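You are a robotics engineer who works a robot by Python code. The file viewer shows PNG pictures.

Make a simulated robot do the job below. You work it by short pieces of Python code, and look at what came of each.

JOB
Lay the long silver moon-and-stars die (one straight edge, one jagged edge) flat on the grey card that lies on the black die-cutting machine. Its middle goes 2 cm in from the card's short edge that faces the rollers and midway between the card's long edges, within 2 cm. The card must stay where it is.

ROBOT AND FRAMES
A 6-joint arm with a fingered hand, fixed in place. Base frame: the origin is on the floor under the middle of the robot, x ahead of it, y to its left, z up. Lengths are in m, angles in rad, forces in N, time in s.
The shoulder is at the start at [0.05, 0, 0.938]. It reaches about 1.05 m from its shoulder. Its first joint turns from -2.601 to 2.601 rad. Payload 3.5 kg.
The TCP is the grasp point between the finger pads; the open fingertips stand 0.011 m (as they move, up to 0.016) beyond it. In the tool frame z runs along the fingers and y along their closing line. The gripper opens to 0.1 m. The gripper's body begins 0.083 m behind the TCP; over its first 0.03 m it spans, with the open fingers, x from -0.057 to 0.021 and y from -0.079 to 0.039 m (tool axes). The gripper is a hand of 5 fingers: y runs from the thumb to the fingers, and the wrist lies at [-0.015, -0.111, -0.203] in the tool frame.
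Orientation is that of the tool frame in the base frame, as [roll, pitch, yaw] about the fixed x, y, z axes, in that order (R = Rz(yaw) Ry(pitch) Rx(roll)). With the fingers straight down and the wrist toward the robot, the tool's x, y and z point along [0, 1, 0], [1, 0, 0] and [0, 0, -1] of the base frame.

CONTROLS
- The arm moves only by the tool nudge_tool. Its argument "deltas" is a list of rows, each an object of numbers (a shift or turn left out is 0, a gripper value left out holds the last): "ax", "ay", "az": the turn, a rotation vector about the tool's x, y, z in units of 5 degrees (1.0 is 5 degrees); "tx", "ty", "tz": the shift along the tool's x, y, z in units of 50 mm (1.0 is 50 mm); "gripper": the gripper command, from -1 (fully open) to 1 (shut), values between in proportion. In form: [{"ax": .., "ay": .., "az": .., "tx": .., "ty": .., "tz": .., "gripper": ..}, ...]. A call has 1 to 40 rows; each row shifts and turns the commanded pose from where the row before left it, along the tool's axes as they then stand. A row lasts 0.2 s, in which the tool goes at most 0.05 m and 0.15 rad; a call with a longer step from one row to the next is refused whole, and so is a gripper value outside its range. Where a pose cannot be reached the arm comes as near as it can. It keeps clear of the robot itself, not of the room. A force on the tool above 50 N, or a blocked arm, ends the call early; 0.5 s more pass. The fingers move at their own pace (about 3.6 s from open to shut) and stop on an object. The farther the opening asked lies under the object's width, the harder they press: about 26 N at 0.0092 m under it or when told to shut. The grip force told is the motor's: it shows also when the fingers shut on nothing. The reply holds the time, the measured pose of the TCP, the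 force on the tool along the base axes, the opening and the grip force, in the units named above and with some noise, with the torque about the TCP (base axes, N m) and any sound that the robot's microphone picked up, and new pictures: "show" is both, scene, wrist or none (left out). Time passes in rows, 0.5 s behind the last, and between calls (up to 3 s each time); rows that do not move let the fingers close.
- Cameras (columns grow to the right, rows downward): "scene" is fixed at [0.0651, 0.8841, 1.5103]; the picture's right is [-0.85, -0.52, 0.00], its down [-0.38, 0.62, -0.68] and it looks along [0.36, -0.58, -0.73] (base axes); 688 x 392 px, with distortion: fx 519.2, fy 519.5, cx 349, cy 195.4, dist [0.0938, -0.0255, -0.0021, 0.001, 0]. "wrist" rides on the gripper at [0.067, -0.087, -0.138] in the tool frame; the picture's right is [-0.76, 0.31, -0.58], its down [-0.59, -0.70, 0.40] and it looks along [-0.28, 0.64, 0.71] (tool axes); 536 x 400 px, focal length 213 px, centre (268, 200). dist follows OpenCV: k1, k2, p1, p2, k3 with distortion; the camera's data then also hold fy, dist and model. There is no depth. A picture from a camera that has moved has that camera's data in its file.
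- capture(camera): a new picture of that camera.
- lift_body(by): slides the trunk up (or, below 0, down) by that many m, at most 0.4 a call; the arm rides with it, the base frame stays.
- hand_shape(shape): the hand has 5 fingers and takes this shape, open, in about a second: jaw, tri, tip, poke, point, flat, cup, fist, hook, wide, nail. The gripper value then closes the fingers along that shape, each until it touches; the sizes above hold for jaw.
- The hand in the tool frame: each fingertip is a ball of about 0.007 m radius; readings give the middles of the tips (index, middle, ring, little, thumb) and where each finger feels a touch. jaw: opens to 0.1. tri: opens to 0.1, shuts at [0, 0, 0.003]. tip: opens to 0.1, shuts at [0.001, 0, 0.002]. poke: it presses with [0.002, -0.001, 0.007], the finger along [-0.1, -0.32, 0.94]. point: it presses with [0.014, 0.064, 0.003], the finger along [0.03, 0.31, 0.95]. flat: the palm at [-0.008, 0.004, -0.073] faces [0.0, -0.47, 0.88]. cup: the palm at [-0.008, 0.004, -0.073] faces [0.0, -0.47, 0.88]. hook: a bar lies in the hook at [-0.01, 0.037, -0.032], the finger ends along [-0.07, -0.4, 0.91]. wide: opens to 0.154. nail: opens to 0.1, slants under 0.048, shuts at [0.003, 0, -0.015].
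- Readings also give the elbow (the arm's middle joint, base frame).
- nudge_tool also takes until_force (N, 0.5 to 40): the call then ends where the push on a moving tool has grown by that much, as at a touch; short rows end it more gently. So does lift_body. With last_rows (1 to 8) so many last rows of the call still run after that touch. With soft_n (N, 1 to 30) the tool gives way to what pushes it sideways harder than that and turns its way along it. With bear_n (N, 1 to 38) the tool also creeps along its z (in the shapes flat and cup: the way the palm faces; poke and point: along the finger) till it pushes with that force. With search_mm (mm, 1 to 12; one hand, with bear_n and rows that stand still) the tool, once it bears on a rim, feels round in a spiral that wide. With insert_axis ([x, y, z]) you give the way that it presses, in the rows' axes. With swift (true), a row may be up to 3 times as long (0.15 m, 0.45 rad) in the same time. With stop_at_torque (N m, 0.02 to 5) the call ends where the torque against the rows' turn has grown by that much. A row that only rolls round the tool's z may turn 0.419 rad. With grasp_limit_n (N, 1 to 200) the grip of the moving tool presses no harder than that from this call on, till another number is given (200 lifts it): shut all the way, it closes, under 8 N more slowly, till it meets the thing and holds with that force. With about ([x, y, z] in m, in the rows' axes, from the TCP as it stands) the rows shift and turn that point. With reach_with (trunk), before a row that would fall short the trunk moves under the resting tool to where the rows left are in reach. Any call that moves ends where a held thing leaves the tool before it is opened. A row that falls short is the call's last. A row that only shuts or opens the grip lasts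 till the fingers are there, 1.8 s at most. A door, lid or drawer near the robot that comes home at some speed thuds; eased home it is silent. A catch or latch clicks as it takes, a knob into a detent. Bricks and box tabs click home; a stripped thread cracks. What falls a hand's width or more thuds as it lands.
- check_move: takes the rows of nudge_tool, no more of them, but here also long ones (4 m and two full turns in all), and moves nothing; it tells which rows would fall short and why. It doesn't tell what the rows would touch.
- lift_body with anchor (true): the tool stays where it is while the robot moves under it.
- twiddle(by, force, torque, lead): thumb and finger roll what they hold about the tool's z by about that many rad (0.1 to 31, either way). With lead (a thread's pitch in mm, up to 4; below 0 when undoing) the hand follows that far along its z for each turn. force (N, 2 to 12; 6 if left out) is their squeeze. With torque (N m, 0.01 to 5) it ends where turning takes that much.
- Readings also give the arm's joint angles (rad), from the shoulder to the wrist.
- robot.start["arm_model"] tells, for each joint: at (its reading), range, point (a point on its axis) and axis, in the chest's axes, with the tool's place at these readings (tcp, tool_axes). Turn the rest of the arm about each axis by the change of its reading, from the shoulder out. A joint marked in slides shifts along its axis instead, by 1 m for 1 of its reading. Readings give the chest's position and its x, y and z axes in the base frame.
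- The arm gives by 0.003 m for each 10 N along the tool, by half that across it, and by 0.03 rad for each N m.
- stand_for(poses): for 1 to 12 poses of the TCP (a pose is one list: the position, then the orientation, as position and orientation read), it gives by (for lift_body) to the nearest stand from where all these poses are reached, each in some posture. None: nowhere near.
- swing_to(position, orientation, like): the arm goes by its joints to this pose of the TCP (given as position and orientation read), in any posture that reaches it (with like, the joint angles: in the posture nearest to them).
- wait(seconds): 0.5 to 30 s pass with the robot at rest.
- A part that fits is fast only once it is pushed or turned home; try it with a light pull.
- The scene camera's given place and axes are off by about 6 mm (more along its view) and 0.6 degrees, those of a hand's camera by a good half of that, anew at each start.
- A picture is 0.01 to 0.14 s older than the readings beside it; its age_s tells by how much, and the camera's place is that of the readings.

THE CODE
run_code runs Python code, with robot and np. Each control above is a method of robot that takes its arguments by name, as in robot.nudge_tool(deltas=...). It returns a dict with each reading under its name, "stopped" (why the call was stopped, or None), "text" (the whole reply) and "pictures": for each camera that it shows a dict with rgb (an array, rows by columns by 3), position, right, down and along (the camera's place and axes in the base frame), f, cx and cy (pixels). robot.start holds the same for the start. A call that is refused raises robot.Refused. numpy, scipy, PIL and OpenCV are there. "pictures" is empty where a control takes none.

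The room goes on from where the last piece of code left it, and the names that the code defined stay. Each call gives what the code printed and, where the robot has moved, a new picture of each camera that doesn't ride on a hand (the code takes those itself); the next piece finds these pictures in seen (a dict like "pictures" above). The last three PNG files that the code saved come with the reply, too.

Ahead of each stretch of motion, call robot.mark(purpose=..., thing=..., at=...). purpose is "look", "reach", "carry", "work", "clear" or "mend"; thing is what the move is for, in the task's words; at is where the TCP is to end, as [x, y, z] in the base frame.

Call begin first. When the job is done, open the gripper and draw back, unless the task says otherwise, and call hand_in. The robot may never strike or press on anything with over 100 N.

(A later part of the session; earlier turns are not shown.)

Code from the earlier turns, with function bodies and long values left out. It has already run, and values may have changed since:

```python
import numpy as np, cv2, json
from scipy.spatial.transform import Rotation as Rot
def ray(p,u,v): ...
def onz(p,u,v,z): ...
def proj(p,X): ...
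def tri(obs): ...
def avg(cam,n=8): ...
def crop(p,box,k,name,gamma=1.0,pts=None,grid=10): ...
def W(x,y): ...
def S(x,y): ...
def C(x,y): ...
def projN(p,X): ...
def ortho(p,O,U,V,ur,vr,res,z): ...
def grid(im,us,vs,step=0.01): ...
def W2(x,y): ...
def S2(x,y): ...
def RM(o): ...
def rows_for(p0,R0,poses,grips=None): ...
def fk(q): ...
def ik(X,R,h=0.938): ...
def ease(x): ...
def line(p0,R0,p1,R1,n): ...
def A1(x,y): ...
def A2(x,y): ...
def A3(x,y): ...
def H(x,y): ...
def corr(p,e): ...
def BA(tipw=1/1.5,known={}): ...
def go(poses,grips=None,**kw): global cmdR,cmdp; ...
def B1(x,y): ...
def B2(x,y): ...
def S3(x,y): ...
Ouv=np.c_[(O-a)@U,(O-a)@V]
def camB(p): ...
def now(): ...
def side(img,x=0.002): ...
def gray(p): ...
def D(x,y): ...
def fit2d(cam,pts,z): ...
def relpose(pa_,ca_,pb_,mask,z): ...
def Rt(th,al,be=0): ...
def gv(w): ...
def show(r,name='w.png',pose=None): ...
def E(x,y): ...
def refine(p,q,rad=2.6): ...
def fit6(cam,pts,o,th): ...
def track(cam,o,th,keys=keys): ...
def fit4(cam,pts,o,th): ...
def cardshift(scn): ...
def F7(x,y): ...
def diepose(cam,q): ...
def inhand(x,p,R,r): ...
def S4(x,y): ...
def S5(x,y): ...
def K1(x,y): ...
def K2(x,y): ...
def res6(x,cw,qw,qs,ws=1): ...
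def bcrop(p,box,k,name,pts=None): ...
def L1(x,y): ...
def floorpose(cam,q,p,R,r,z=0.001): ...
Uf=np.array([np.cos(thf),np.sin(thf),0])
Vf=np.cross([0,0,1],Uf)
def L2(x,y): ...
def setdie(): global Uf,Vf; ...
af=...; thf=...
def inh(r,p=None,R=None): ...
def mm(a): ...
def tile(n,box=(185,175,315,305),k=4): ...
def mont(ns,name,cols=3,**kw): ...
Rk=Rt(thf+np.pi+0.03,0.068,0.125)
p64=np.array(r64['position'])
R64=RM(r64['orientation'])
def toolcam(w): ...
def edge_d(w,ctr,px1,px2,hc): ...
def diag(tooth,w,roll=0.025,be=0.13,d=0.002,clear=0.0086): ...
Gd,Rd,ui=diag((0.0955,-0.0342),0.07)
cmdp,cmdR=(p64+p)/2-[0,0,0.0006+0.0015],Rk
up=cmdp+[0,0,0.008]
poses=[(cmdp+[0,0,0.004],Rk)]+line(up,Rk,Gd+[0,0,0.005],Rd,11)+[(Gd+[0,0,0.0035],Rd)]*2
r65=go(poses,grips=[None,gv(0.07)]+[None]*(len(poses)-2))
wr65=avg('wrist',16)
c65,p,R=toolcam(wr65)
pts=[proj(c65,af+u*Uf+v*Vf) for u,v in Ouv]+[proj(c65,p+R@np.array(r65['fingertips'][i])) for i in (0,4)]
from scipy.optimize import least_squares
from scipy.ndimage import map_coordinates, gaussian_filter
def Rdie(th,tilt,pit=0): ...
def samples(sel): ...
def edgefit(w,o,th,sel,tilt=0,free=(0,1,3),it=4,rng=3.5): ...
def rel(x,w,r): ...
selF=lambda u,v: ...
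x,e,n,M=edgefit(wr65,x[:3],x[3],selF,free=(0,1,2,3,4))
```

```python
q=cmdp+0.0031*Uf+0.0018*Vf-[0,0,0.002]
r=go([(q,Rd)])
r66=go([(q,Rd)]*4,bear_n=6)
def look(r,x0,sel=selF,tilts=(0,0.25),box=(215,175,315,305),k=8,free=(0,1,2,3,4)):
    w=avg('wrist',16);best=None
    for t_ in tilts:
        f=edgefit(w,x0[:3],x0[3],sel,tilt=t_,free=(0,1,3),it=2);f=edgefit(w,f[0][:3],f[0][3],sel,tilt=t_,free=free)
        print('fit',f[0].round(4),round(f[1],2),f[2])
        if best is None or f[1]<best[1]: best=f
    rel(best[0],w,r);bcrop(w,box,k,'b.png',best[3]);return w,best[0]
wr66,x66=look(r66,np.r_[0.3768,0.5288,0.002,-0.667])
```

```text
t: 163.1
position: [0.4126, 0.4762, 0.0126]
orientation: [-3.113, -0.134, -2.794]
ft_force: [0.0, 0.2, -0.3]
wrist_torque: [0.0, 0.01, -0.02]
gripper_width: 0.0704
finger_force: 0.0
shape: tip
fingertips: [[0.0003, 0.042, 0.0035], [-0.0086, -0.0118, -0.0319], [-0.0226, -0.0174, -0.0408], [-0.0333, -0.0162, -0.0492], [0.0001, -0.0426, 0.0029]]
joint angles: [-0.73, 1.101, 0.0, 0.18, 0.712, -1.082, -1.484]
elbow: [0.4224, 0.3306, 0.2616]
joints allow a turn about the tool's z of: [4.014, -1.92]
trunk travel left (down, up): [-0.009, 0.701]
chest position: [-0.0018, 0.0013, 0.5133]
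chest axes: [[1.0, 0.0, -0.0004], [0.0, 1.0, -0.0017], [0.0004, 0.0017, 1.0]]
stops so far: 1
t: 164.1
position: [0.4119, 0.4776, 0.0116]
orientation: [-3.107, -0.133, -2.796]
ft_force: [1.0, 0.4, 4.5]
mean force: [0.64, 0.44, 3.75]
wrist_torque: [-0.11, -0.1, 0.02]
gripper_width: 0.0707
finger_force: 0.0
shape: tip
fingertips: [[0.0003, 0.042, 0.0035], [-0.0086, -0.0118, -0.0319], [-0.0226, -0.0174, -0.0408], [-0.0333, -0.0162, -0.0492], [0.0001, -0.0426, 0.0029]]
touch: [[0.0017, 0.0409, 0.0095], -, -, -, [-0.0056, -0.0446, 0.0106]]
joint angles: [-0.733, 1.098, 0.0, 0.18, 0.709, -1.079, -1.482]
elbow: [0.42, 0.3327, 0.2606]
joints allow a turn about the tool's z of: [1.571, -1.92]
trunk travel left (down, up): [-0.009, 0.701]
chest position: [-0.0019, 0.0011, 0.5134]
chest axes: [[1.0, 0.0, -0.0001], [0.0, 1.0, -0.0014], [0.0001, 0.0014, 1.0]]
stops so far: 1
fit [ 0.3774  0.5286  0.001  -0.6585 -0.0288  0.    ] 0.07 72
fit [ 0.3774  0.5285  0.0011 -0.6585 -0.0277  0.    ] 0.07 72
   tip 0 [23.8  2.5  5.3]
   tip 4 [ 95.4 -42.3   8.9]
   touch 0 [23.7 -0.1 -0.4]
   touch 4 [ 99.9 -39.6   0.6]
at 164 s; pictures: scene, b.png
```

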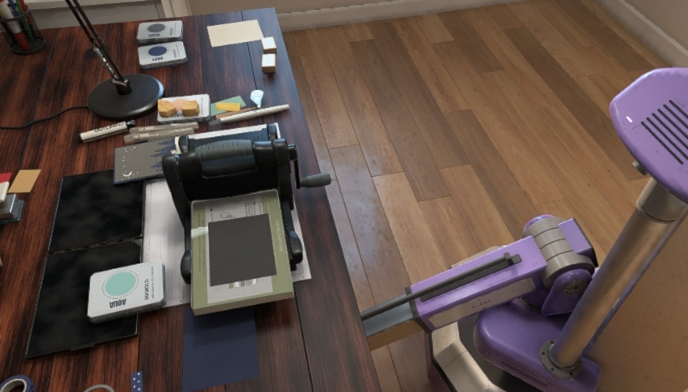

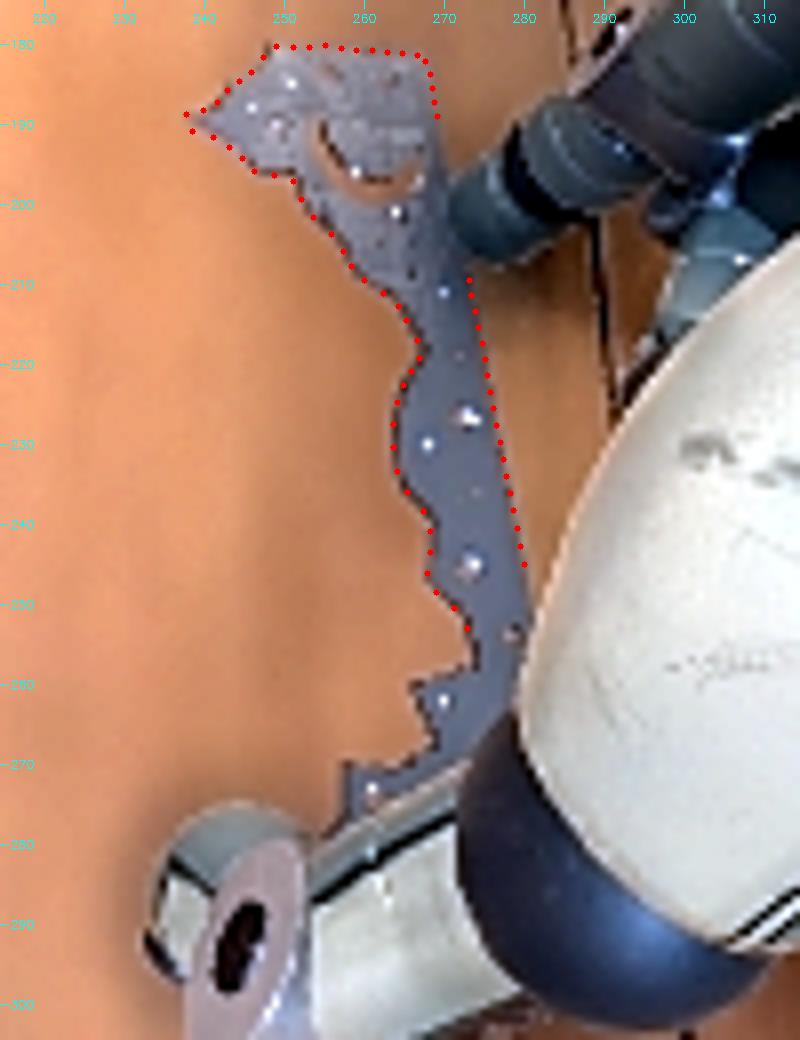

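```python
def about(p_,R_,pt,Rn): return p_+R_@pt-Rn@pt
ct=np.array([0.001,0.041,0.0098])
R1=Rd@Rot.from_rotvec([0.022,0,0]).as_matrix();q1=about(cmdp,cmdR,ct,R1)
r67=go([(q1,R1),(q1,R1),(q1+0.0005*Vf,R1),(q1+0.001*Vf,R1),(q1+0.001*Vf,R1),(q1+0.001*Vf,R1)],bear_n=7)
def fuv(r):
    F=np.array(r.get('mean force') or r.get('mean_force') or r['ft_force']);print('   F on tool (u,v,z)',np.round([F@Uf,F@Vf,F[2]],2))
wr67,x67=look(r67,x66);fuv(r67)
```

```text
t: 165.9
position: [0.4123, 0.4778, 0.0105]
orientation: [-3.099, -0.13, -2.788]
ft_force: [0.2, -0.1, 8.2]
mean force: [-1.03, -0.3, 8.59]
wrist_torque: [-0.04, -0.02, 0.0]
gripper_width: 0.0654
finger_force: 3.4
shape: tip
fingertips: [[-0.0006, 0.0369, 0.0027], [-0.0075, -0.0138, -0.0376], [-0.0233, -0.0175, -0.0447], [-0.0324, -0.0171, -0.0538], [0.0001, -0.039, 0.003]]
touch: [[-0.0016, 0.0415, 0.0085], -, -, -, [-0.0048, -0.039, 0.0117]]
joint angles: [-0.737, 1.101, 0.0, 0.182, 0.698, -1.082, -1.48]
elbow: [0.421, 0.3358, 0.2587]
joints allow a turn about the tool's z of: [1.571, -1.92]
trunk travel left (down, up): [-0.009, 0.701]
chest position: [-0.002, 0.001, 0.5134]
chest axes: [[1.0, 0.0, 0.0], [0.0, 1.0, -0.0012], [0.0, 0.0012, 1.0]]
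stops so far: 1
fit [ 0.3771  0.5249  0.0013 -0.6485 -0.032   0.    ] 0.08 72
fit [ 0.3771  0.5249  0.0013 -0.6487 -0.0315  0.    ] 0.07 72
   tip 0 [26.   3.7  6. ]
   tip 4 [ 89.7 -37.4   9.1]
   touch 0 [22.4  6.2 -0.1]
   touch 4 [ 92.  -34.5  -0.2]
   F on tool (u,v,z) [-0.63 -0.87  8.59]
at 166 s; pictures: scene, b.png
```

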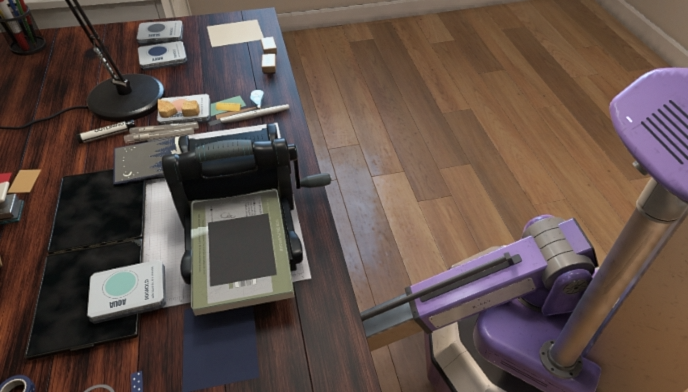

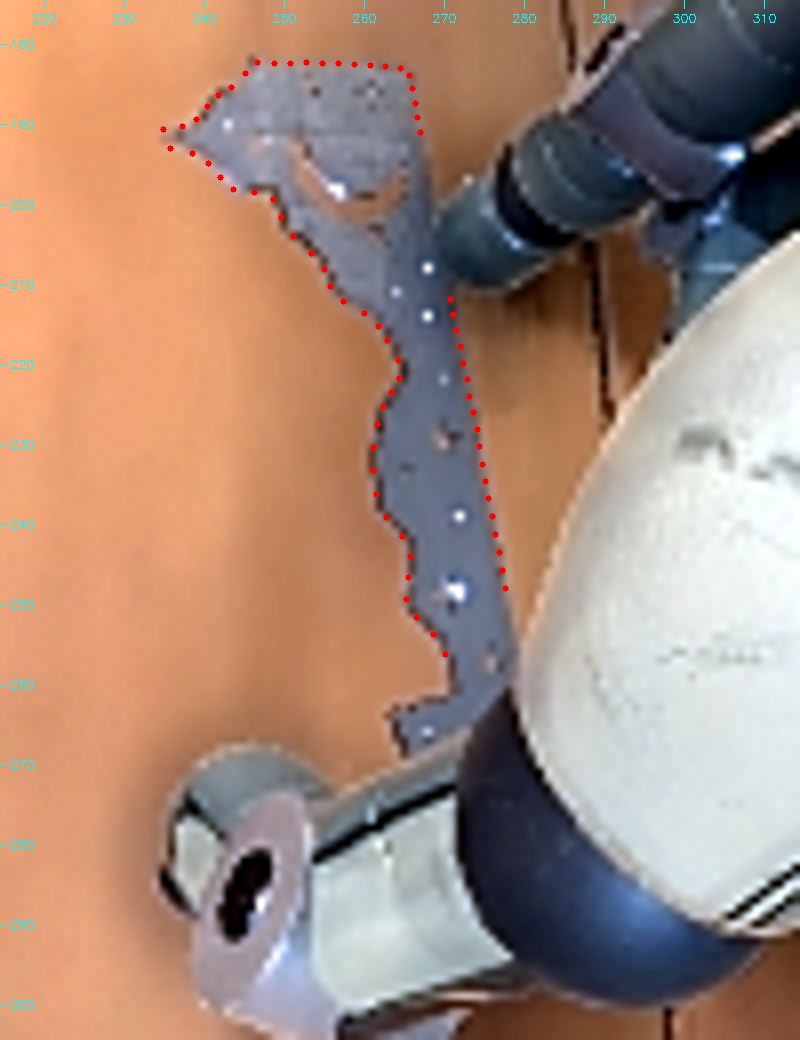

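```python
c67,pc,Rc=toolcam(wr67)
af=x67[:3].copy();thf=x67[3];setdie()
def place(u,v,z,ctr,Rq,x): return x[:3]+u*Uf+v*Vf+[0,0,z]-Rq@np.array(ctr)
w_=0.084;D=w_+0.0145;dv=0.0015+0.0425;du=np.sqrt(D*D-dv*dv)
Rd=Rt(thf+np.pi+np.arctan2(du,dv),0.075,0.13)
Gd=place(0.0955-du,0.0015,0.0063,[0,0.049,0.0018],Rd,x67);print(0.0955-du,Gd)
cmdp=pc+Rc[:,2]*0.0026;cmdR=R1
robot.mark(purpose='mend',thing='long silver moon-and-stars die',at=[float(x) for x in Gd])
poses=[(cmdp+[0,0,0.003],R1),(cmdp+[0,0,0.007],R1)]+line(cmdp+[0,0,0.007],R1,Gd+[0,0,0.0025],Rd,5)
r68=go(poses,grips=[gv(w_)]+[None]*(len(poses)-1))
selG=lambda u,v: (v>-0.1 and (20<u<68)) or (v<=-0.1 and u<74 and not (u<2 and v>-9))
wr68,x68=look(r68,x67,sel=selG,tilts=(0,))
```

```text
0.007373670222798903 [0.40586066 0.47816945 0.01306204]
t: 167.7
position: [0.4043, 0.478, 0.014]
orientation: [-3.067, -0.129, -2.687]
ft_force: [0.2, 0.1, 0.4]
wrist_torque: [0.02, -0.02, 0.02]
gripper_width: 0.0844
finger_force: 0.1
shape: tip
fingertips: [[0.0009, 0.0483, 0.0019], [-0.0088, -0.012, -0.0315], [-0.0241, -0.0172, -0.0407], [-0.0327, -0.0144, -0.0486], [0.0, -0.0495, 0.0034]]
joint angles: [-0.756, 1.117, 0.0, 0.187, 0.649, -1.14, -1.517]
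elbow: [0.4196, 0.352, 0.2672]
joints allow a turn about the tool's z of: [4.014, -1.92]
trunk travel left (down, up): [-0.009, 0.701]
chest position: [-0.0018, 0.0013, 0.5133]
chest axes: [[1.0, 0.0, -0.0004], [0.0, 1.0, -0.0017], [0.0004, 0.0017, 1.0]]
stops so far: 1
fit [ 3.769e-01  5.258e-01  5.000e-04 -6.516e-01 -3.010e-02  0.000e+00] 0.09 67
   tip 0 [7.6 0.6 7.7]
   tip 4 [ 95.7 -41.6  13.4]
at 168 s; pictures: scene, b.png
```

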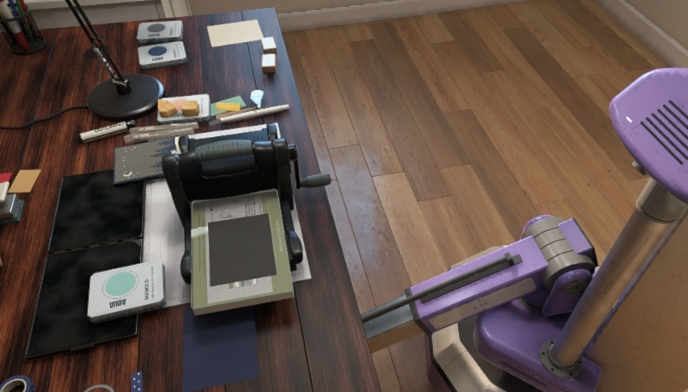

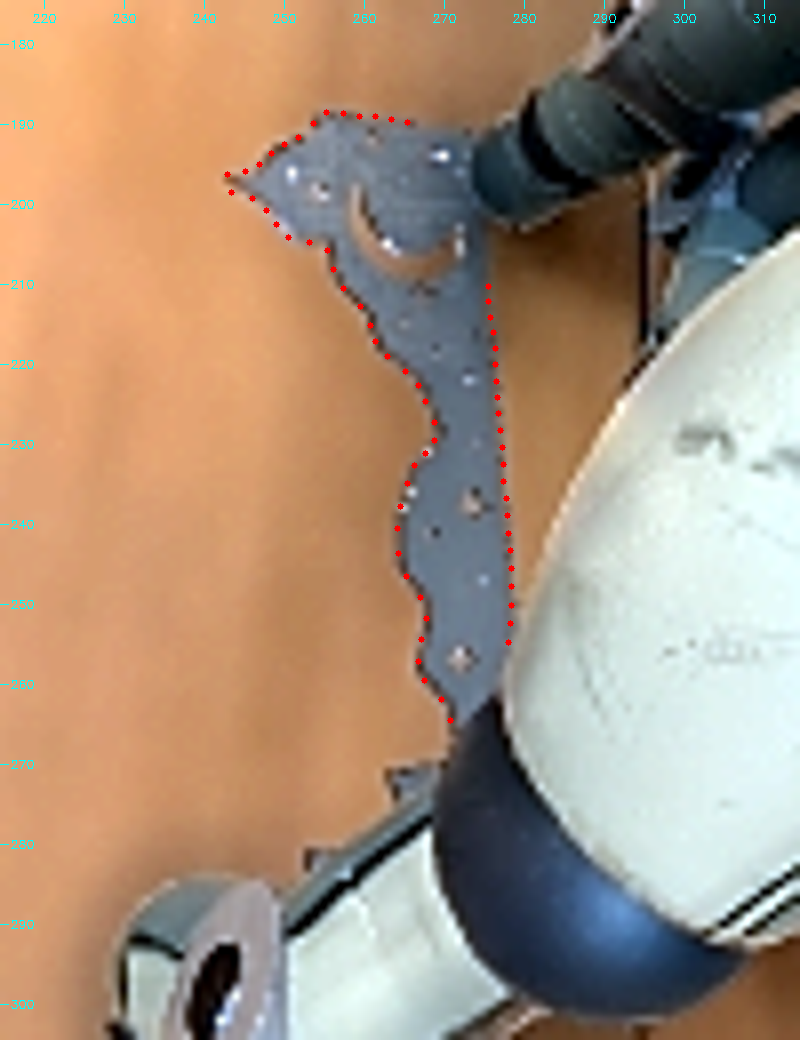

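```python
q=cmdp+0.0003*Vf
r69=go([(q,Rd)]*5,bear_n=6)
wr69,x69=look(r69,x68,sel=selG,tilts=(0,0.2));fuv(r69)
```

```text
t: 169.3
position: [0.4059, 0.4785, 0.0095]
orientation: [-3.076, -0.131, -2.685]
ft_force: [0.8, 0.2, 4.7]
mean force: [0.28, -0.07, 3.68]
wrist_torque: [0.16, 0.12, -0.01]
gripper_width: 0.0849
finger_force: 0.1
shape: tip
fingertips: [[-0.0005, 0.0497, 0.0008], [-0.0088, -0.012, -0.0315], [-0.0241, -0.0172, -0.0407], [-0.0327, -0.0144, -0.0486], [0.0, -0.0495, 0.0034]]
touch: [[0.0006, 0.0493, 0.0066], -, -, -, -]
joint angles: [-0.754, 1.11, 0.0, 0.188, 0.66, -1.134, -1.527]
elbow: [0.4201, 0.3475, 0.2591]
joints allow a turn about the tool's z of: [1.396, -1.92]
trunk travel left (down, up): [-0.009, 0.701]
chest position: [-0.0019, 0.0011, 0.5133]
chest axes: [[1.0, 0.0, -0.0002], [0.0, 1.0, -0.0014], [0.0002, 0.0014, 1.0]]
stops so far: 1
fit [ 0.3779  0.5245  0.0021 -0.6519 -0.0265  0.    ] 0.09 66
fit [ 0.3779  0.5245  0.0021 -0.6521 -0.025   0.    ] 0.09 66
   tip 0 [7.5 2.7 5.2]
   tip 4 [ 96.2 -41.7   9.4]
   touch 0 [ 7.4  0.7 -0.4]
   F on tool (u,v,z) [0.27 0.11 3.68]
at 169 s; pictures: scene, b.png
```

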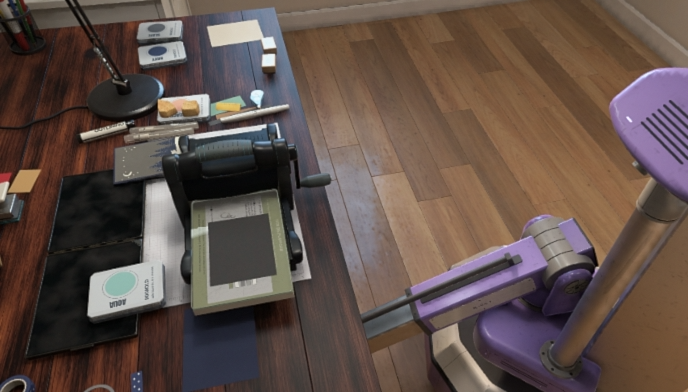

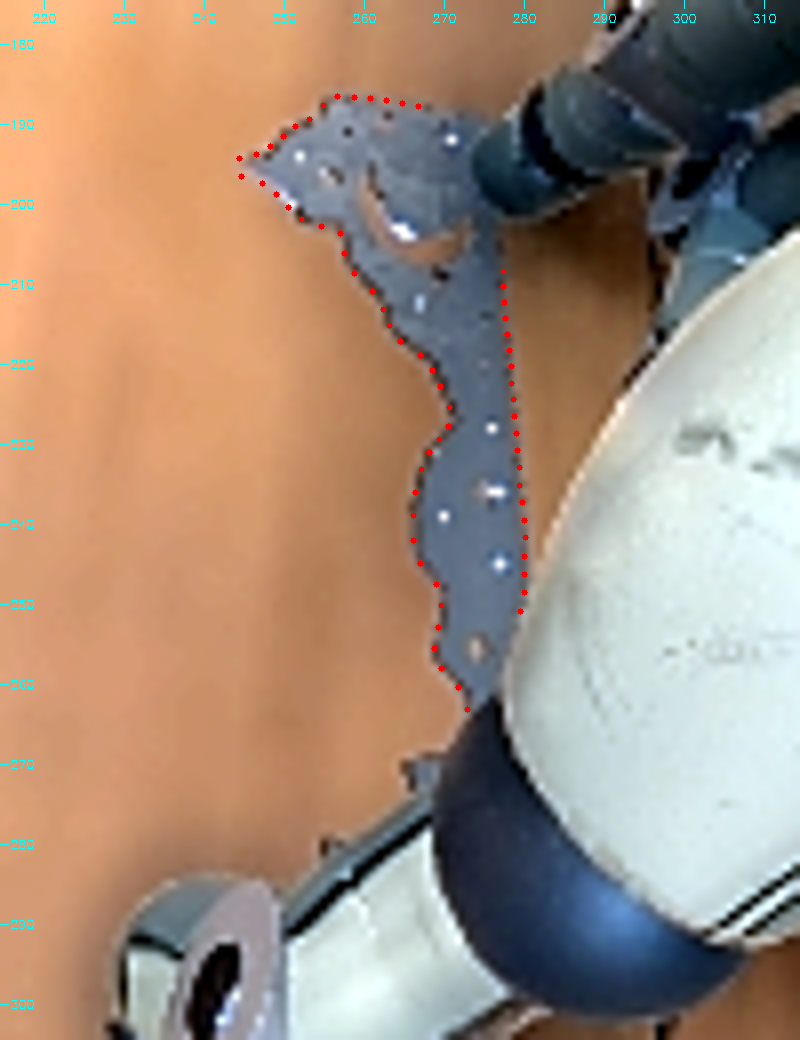

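```python
ct=np.array([0.0006,0.0493,0.0066])
R1=Rd@Rot.from_rotvec([0.015,0,0]).as_matrix();q1=about(cmdp,cmdR,ct,R1)
r70=go([(q1+0.0005*Vf,R1),(q1+0.0012*Vf,R1)]+[(q1+0.0012*Vf,R1)]*2)
wr70,x70=look(r70,x69,sel=selG,tilts=(0,0.2));fuv(r70)
```

```text
t: 170.1
position: [0.4072, 0.4792, 0.0097]
orientation: [-3.06, -0.128, -2.682]
ft_force: [-0.7, -1.2, 5.6]
mean force: [-0.29, -1.22, 6.24]
wrist_torque: [0.25, 0.13, 0.05]
gripper_width: 0.0843
finger_force: 0.0
shape: tip
fingertips: [[0.0011, 0.0479, 0.0011], [-0.0088, -0.012, -0.0315], [-0.0241, -0.0172, -0.0407], [-0.0327, -0.0144, -0.0486], [0.0, -0.0495, 0.0034]]
touch: [[0.0, 0.0499, 0.0056], -, -, -, -]
joint angles: [-0.759, 1.115, 0.0, 0.19, 0.641, -1.14, -1.518]
elbow: [0.4216, 0.3537, 0.2625]
joints allow a turn about the tool's z of: [1.396, -1.92]
trunk travel left (down, up): [-0.009, 0.701]
chest position: [-0.0019, 0.0011, 0.5134]
chest axes: [[1.0, 0.0, -0.0001], [0.0, 1.0, -0.0014], [0.0001, 0.0014, 1.0]]
stops so far: 1
fit [ 0.3778  0.5255  0.002  -0.6521 -0.0345  0.    ] 0.11 68
fit [ 0.3778  0.5255  0.002  -0.6521 -0.0337  0.    ] 0.11 68
   tip 0 [7.9 1.6 5.3]
   tip 4 [ 96.  -39.7  10.8]
   touch 0 [6.6 2.7 0.6]
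   F on tool (u,v,z) [ 0.51 -1.15  6.24]
at 170 s; pictures: scene, b.png
```

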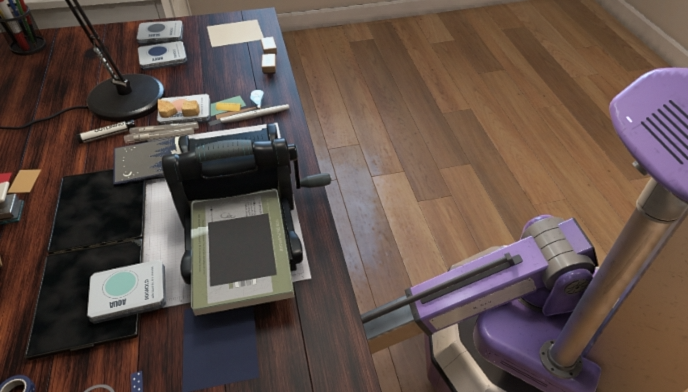

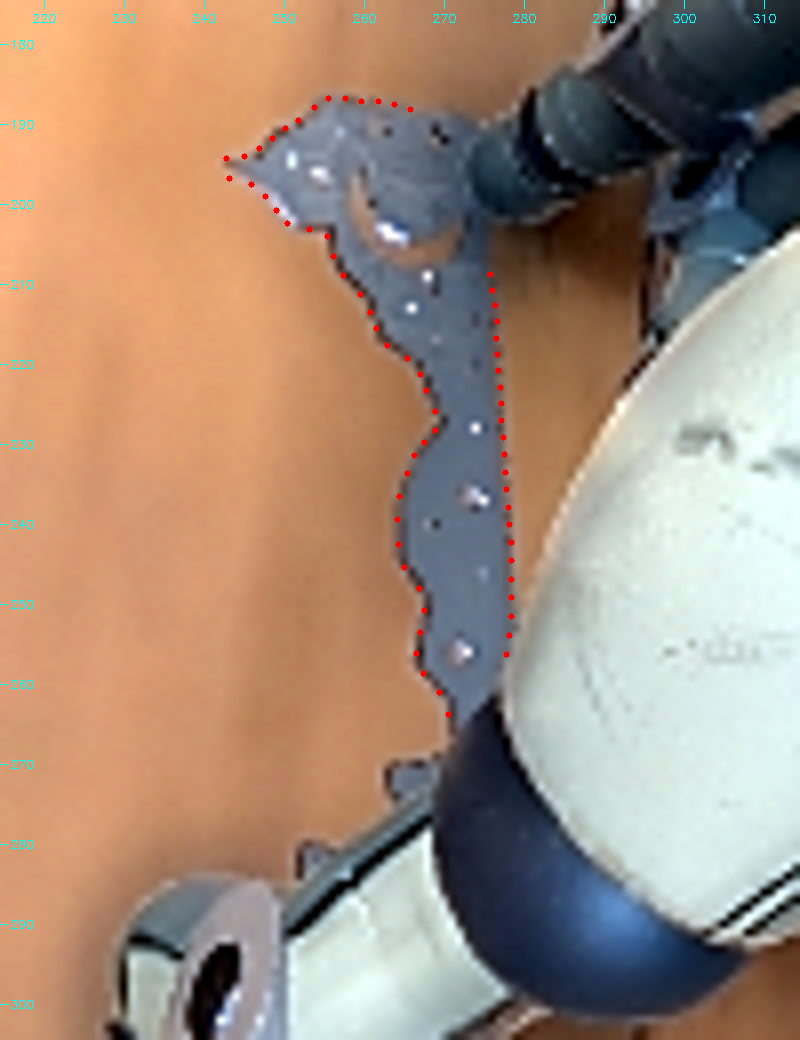

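```python
af=np.array([0.3775,0.5252,0.0015]);thf=-0.6518;setdie()
psi=np.radians(50);w_=0.0505
Rn=Rt(thf-psi,-0.005,0.24)
Cn=np.array([-0.0053,-0.0335,0.0116]);In=np.array([0,0.0322,0.004])
Rz=Rot.from_euler('z',thf).as_matrix()
dI=Rz.T@Rn@(In-Cn);print('index rel corner',(1000*dI).round(1))
for ps in (50,53,55,56):
    Rn=Rt(thf-np.radians(ps),-0.005,0.24);print(ps,(1000*Rz.T@Rn@(In-Cn)).round(1))
Rn=Rt(thf-np.radians(52.5),-0.005,0.24);dI=Rz.T@Rn@(In-Cn)
Gn=place(0.0129-dI[0],0.0006,-0.0001,Cn,Rn,x70);print(Gn,dI)
c70,pc,Rc=toolcam(wr70)
cmdp=pc+Rc[:,2]*0.0019;cmdR=R1
poses=[(cmdp+[0,0,0.003],R1),(cmdp+[0,0,0.008],R1)]+line(cmdp+[0,0,0.008],R1,Gn+[0,0,0.003],Rn,13)
print(robot.check_move(deltas=rows_for(cmdp,cmdR,poses+[(Gn-[0,0,0.008],Rn),(Gn+[0,0,0.03]+0.03*Vf,Rn),(Gn+[0,0,0.015]+0.02*Vf,Rt(thf,0,0.1))]))['text'])
```

```text
index rel corner [-48.2 -44.7   9. ]
50 [-48.2 -44.7   9. ]
53 [-50.4 -42.2   9. ]
55 [-51.9 -40.4   9. ]
56 [-52.6 -39.5   9. ]
[0.39484449 0.4853126  0.01458568] [-0.05007997 -0.0425902   0.00896725]
every row is in reach
fingertips at the last pose, as now bent (base frame): [[0.377, 0.462, 0.026], [0.403, 0.518, 0.058], [0.394, 0.531, 0.066], [0.385, 0.536, 0.073], [0.436, 0.541, 0.024]]
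at 170 s; pictures: scene
```

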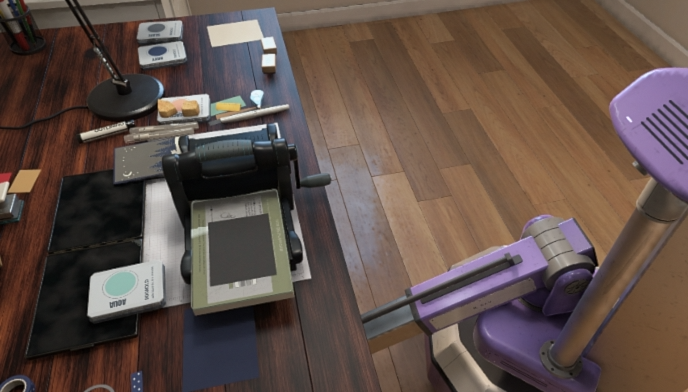

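```python
psi=np.radians(51)
Rn=Rt(thf-psi,0.003,0.24);dI=Rz.T@Rn@(In-Cn)
Gn=place(0.0129-dI[0],0.0006,-0.0001,Cn,Rn,x70)
robot.mark(purpose='mend',thing='long silver moon-and-stars die',at=[float(x) for x in Gn])
poses=[(cmdp+[0,0,0.003],R1),(cmdp+[0,0,0.008],R1)]+line(cmdp+[0,0,0.008],R1,Gn+[0,0,0.003],Rn,13)
r71=go(poses,grips=[None,None,gv(w_)]+[None]*(len(poses)-3))
selH=lambda u,v: (v>-0.1 and (u<38 or u>88)) or (v<=-0.1 and (u<44 or u>76) and not (v<-30 and u<20))
wr71,x71=look(r71,x70,sel=selH,tilts=(0,),box=(185,185,315,305))
def cornerpos(x,w,pts):
    c,p_,R_=toolcam(w);Rz=Rot.from_euler('z',x[3]).as_matrix()
    for q in pts: print('   pt',(1000*Rz.T@(p_+R_@q-x[:3])).round(1))
cornerpos(x71,wr71,[Cn,In])
```

```text
t: 173.5
position: [0.3923, 0.486, 0.0159]
orientation: [-3.139, -0.244, -1.544]
ft_force: [-0.1, 0.0, -0.6]
wrist_torque: [-0.02, 0.0, 0.01]
gripper_width: 0.0522
finger_force: 0.0
shape: tip
fingertips: [[-0.0004, 0.0325, 0.004], [-0.0088, -0.012, -0.0315], [-0.0229, -0.0165, -0.0409], [-0.0333, -0.0161, -0.0493], [-0.0004, -0.0345, 0.0033]]
joint angles: [-0.883, 1.168, 0.0, 0.295, 0.342, -1.761, -2.243]
elbow: [0.4431, 0.4785, 0.2482]
joints allow a turn about the tool's z of: [2.269, -0.873]
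trunk travel left (down, up): [-0.009, 0.701]
chest position: [-0.0018, 0.0014, 0.5133]
chest axes: [[1.0, 0.0, -0.0004], [0.0, 1.0, -0.002], [0.0004, 0.002, 1.0]]
stops so far: 1
fit [ 0.376   0.5263  0.0023 -0.6316 -0.0035  0.    ] 0.2 60
   tip 0 [ 12.1 -43.2  10. ]
   tip 4 [64.9 -2.  10.8]
   pt [62.4 -0.4  1.6]
   pt [ 12.5 -43.3  10.1]
at 173 s; pictures: scene, b.png
```

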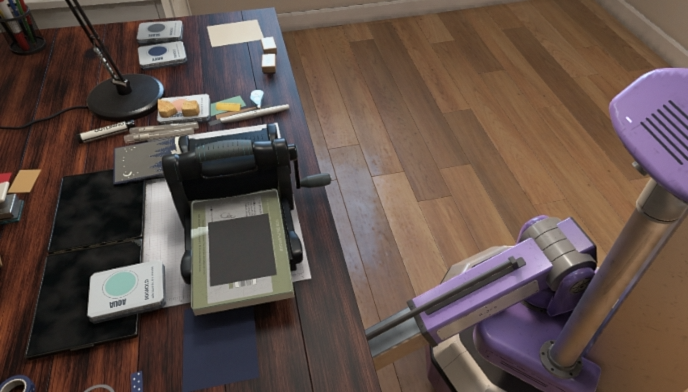

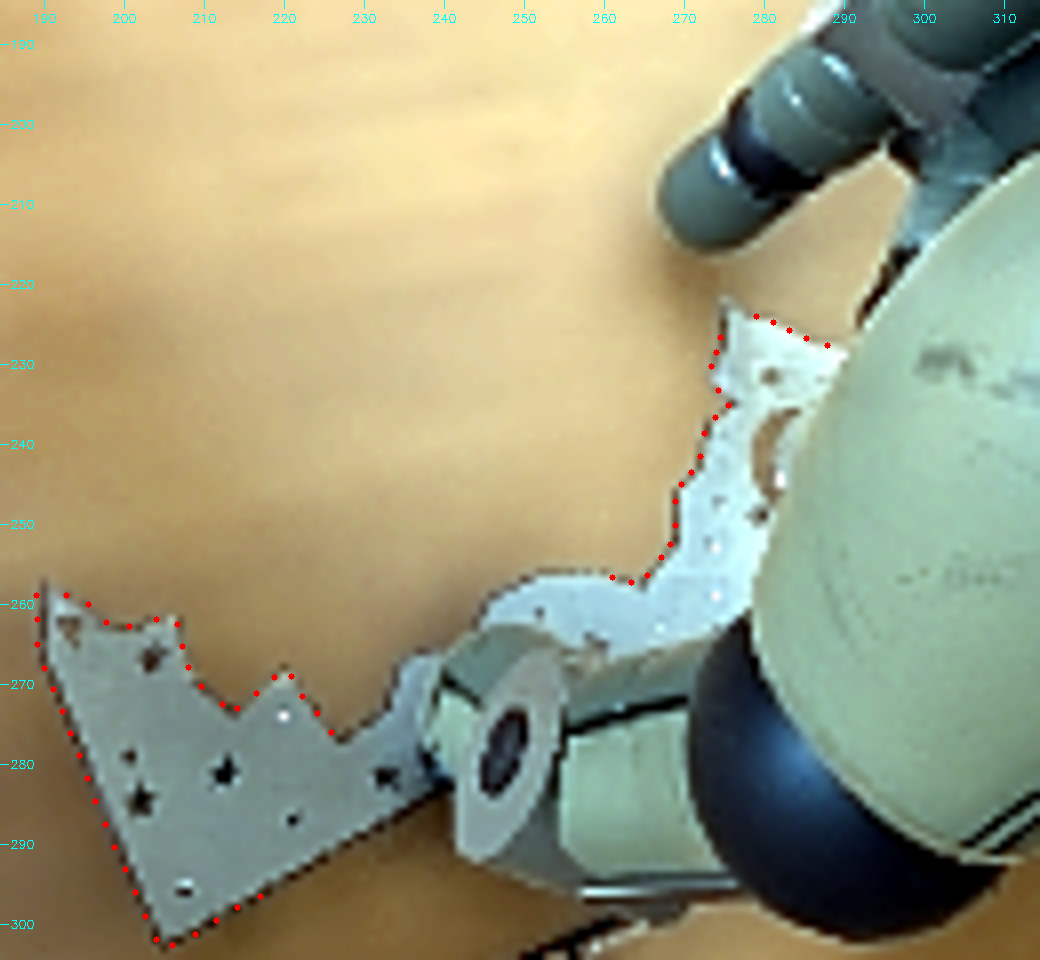

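```python
selH=lambda u,v: (v>-0.1 and u>75) or (v<=-0.1 and (5<u<57 or u>68))
wr71,x71=look(r71,x71,sel=selH,tilts=(0,),box=(185,185,315,305));cornerpos(x71,wr71,[Cn,In])
for z in (0.0013,0.002,0.0027):
    f=edgefit(wr71,np.r_[x71[:2],z],x71[3],selH);print(f[0].round(4),round(f[1],2));cornerpos(f[0],wr71,[Cn,In])
c71,pc,Rc=toolcam(wr71);print(pc)
bcrop(wr71,(222,252,272,302),20,'b2.png',[proj(c71,pc+Rc@q) for q in (Cn,np.array([0.0033,-0.036,0.0125]),np.array(r71['fingertips'][4]))])
```

```text
fit [ 0.3759  0.5263  0.0024 -0.6299 -0.0159  0.    ] 0.18 77
   tip 0 [ 12.  -43.1   9.9]
   tip 4 [64.9 -2.  10.7]
   pt [62.4 -0.4  1.4]
   pt [ 12.5 -43.3  10. ]
[ 0.3756  0.5263  0.0013 -0.6296  0.      0.    ] 0.22
   pt [62.7 -0.3  2.6]
   pt [ 12.7 -43.2  11.1]
[ 0.3758  0.5263  0.002  -0.6298  0.      0.    ] 0.17
   pt [62.5 -0.4  1.9]
   pt [ 12.5 -43.2  10.4]
[ 0.3761  0.5262  0.0027 -0.6304  0.      0.    ] 0.17
   pt [62.3 -0.5  1.2]
   pt [ 12.4 -43.3   9.7]
[0.39265471 0.485833   0.01633145]
at 173 s; pictures: b.png, b2.png
```

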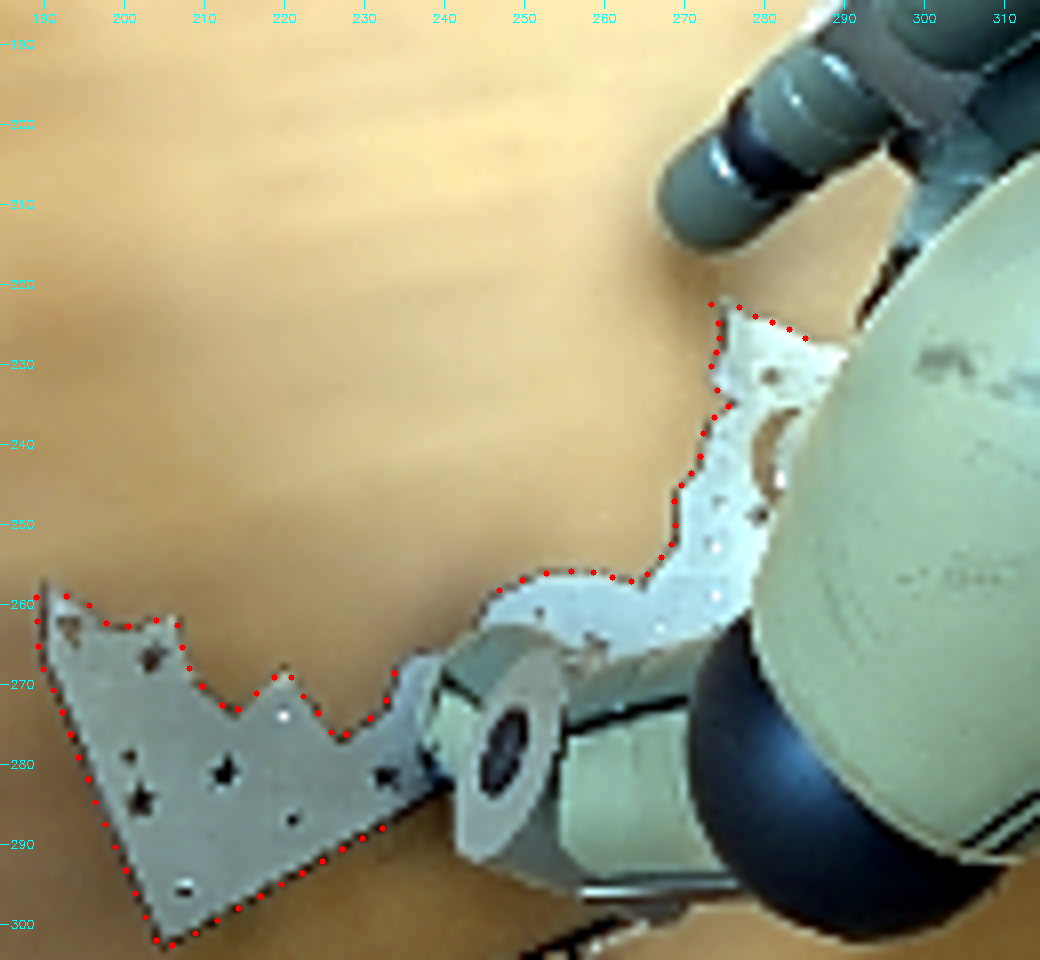

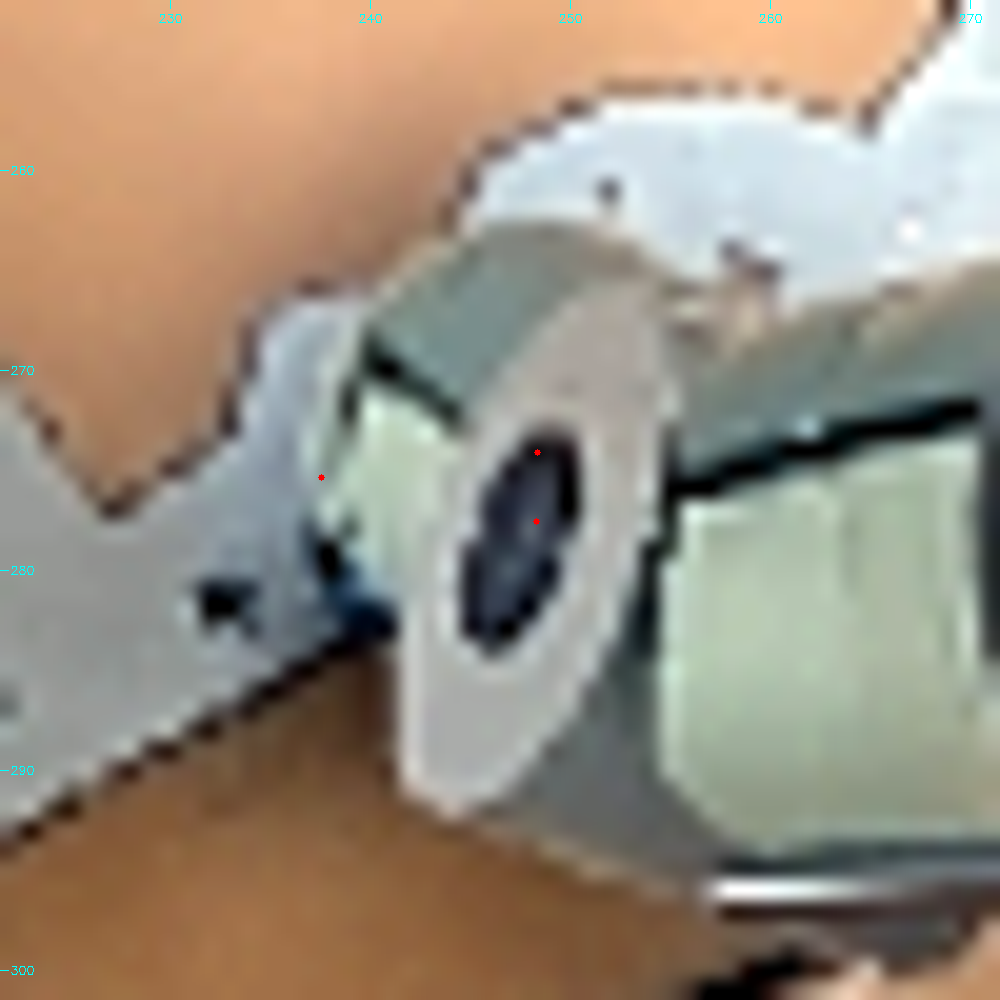

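```python
af=x71[:3].copy();thf=x71[3];setdie()
q=cmdp+0.0012*Vf
r=go([(q,Rn)])
r72=go([(q,Rn),(q,Rn),(q+0.0004*Vf-0.0003*Uf,Rn),(q+0.0008*Vf-0.0006*Uf,Rn),(q+0.0008*Vf-0.0006*Uf,Rn),(q+0.0008*Vf-0.0006*Uf,Rn)],bear_n=10)
BX=(185,185,315,305)
wr72,x72=look(r72,x71,sel=selH,tilts=(0,0.2),box=BX);cornerpos(x72,wr72,[Cn,In]);fuv(r72)
```

```text
t: 173.9
position: [0.3934, 0.4851, 0.0149]
orientation: [-3.139, -0.244, -1.546]
ft_force: [0.2, 0.9, -0.1]
wrist_torque: [0.0, 0.0, 0.02]
gripper_width: 0.0522
finger_force: 0.0
shape: tip
fingertips: [[-0.0004, 0.0325, 0.004], [-0.0088, -0.012, -0.0315], [-0.0229, -0.0165, -0.0409], [-0.0333, -0.0161, -0.0493], [-0.0004, -0.0345, 0.0033]]
joint angles: [-0.883, 1.168, 0.0, 0.295, 0.342, -1.761, -2.243]
elbow: [0.4396, 0.4799, 0.2501]
joints allow a turn about the tool's z of: [2.443, -0.873]
trunk travel left (down, up): [-0.009, 0.701]
chest position: [-0.0018, 0.0014, 0.5133]
chest axes: [[1.0, 0.0, -0.0004], [0.0, 1.0, -0.002], [0.0004, 0.002, 1.0]]
stops so far: 1
t: 175.3
position: [0.3939, 0.4855, 0.012]
orientation: [-3.127, -0.242, -1.545]
ft_force: [1.8, 0.3, 8.9]
mean force: [1.41, 0.49, 10.15]
wrist_torque: [0.02, -0.41, 0.02]
gripper_width: 0.0523
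finger_force: 0.1
shape: tip
fingertips: [[-0.0004, 0.0325, 0.004], [-0.0088, -0.012, -0.0315], [-0.0229, -0.0165, -0.0409], [-0.0333, -0.0161, -0.0493], [0.0012, -0.0341, 0.0027]]
touch: [-, -, -, -, [-0.0026, -0.0356, 0.0109]]
joint angles: [-0.885, 1.164, 0.0, 0.295, 0.337, -1.747, -2.241]
elbow: [0.4389, 0.4799, 0.2462]
joints allow a turn about the tool's z of: [2.269, -0.873]
trunk travel left (down, up): [-0.009, 0.701]
chest position: [-0.002, 0.0011, 0.5133]
chest axes: [[1.0, -0.0001, 0.0001], [0.0001, 1.0, -0.0014], [-0.0001, 0.0014, 1.0]]
stops so far: 1
fit [ 0.3771  0.5252  0.0019 -0.63   -0.0176  0.    ] 0.21 77
fit [ 0.3771  0.5252  0.0019 -0.6301 -0.0166  0.    ] 0.21 77
   tip 0 [ 12.2 -41.7   6. ]
   tip 4 [65.6 -2.   8.6]
   touch 4 [65.9  0.4 -0.2]
   pt [62.7  1.1 -1.6]
   pt [ 12.7 -41.8   6.1]
   F on tool (u,v,z) [ 0.85  1.23 10.15]
at 175 s; pictures: scene, b.png
```

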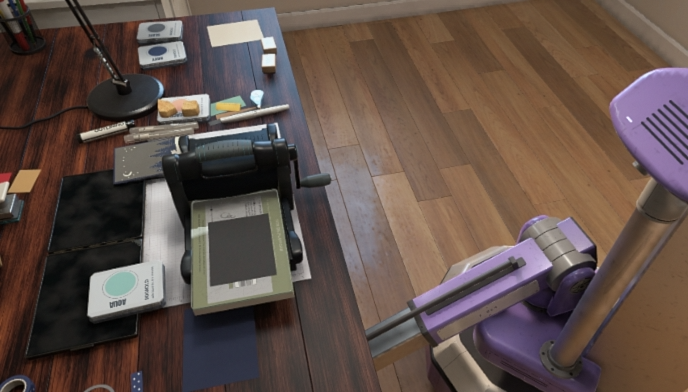

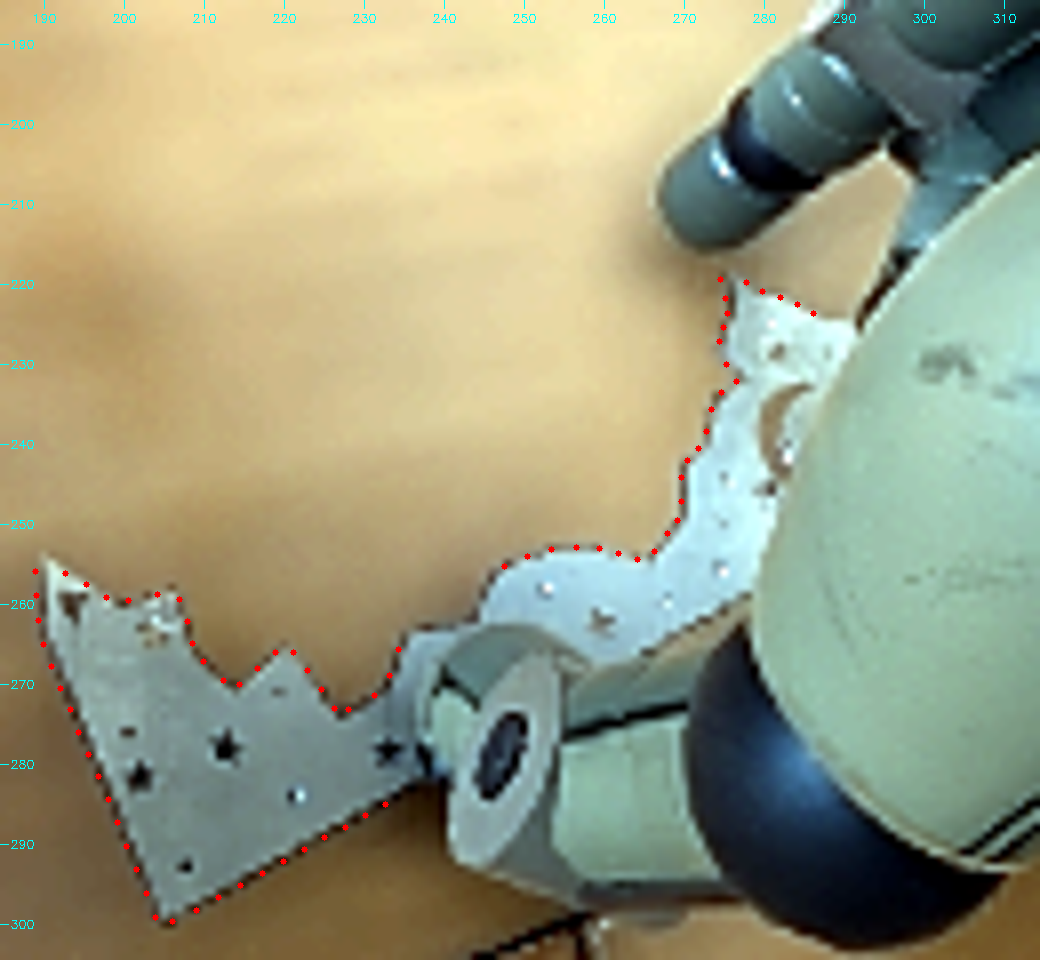

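```python
ct=np.array([-0.0026,-0.0356,0.0109])
R2=Rt(np.arctan2(Rn[1,0],Rn[0,0])+np.radians(2.3),-0.009,0.24);print(Rot.from_matrix(Rn.T@R2).as_rotvec())
q2=about(cmdp,cmdR,ct,R2)+0.0015*Vf-0.0004*Uf
poses=line(cmdp,cmdR,q2,R2,3)+[(q2,R2)]*2
r73=go(poses)
wr73,x73=look(r73,x72,sel=selH,tilts=(0,0.2),box=BX);cornerpos(x73,wr73,[Cn,In]);fuv(r73)
```

```text
[-0.00242925  0.00011961 -0.04006651]
t: 176.8
position: [0.3949, 0.4864, 0.0134]
orientation: [-3.141, -0.243, -1.507]
ft_force: [-0.2, -3.9, 10.5]
mean force: [0.76, -2.53, 10.72]
wrist_torque: [-0.04, -0.35, -0.09]
gripper_width: 0.0522
finger_force: 0.0
shape: tip
fingertips: [[-0.0004, 0.0325, 0.004], [-0.0088, -0.012, -0.0315], [-0.0229, -0.0165, -0.0409], [-0.0333, -0.0161, -0.0493], [0.0019, -0.0328, 0.0035]]
touch: [-, -, -, -, [-0.0034, -0.0344, 0.0126]]
joint angles: [-0.888, 1.164, 0.0, 0.298, 0.325, -1.768, -2.272]
elbow: [0.4435, 0.4825, 0.2465]
joints allow a turn about the tool's z of: [2.269, -0.698]
trunk travel left (down, up): [-0.009, 0.701]
chest position: [-0.002, 0.0011, 0.5134]
chest axes: [[1.0, 0.0, 0.0001], [0.0, 1.0, -0.0014], [-0.0001, 0.0014, 1.0]]
stops so far: 1
fit [ 0.3761  0.5256  0.0021 -0.6286 -0.0084  0.    ] 0.21 77
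fit [ 0.3761  0.5256  0.0021 -0.6285 -0.0068  0.    ] 0.21 77
   tip 0 [ 14.  -42.1   7.4]
   tip 4 [65.5 -1.9  8.4]
   touch 4 [64.8  1.5 -1.7]
   pt [62.8  2.5 -1.1]
   pt [ 14.5 -42.2   7.5]
   F on tool (u,v,z) [ 2.1  -1.6  10.72]
at 177 s; pictures: scene, b.png
```

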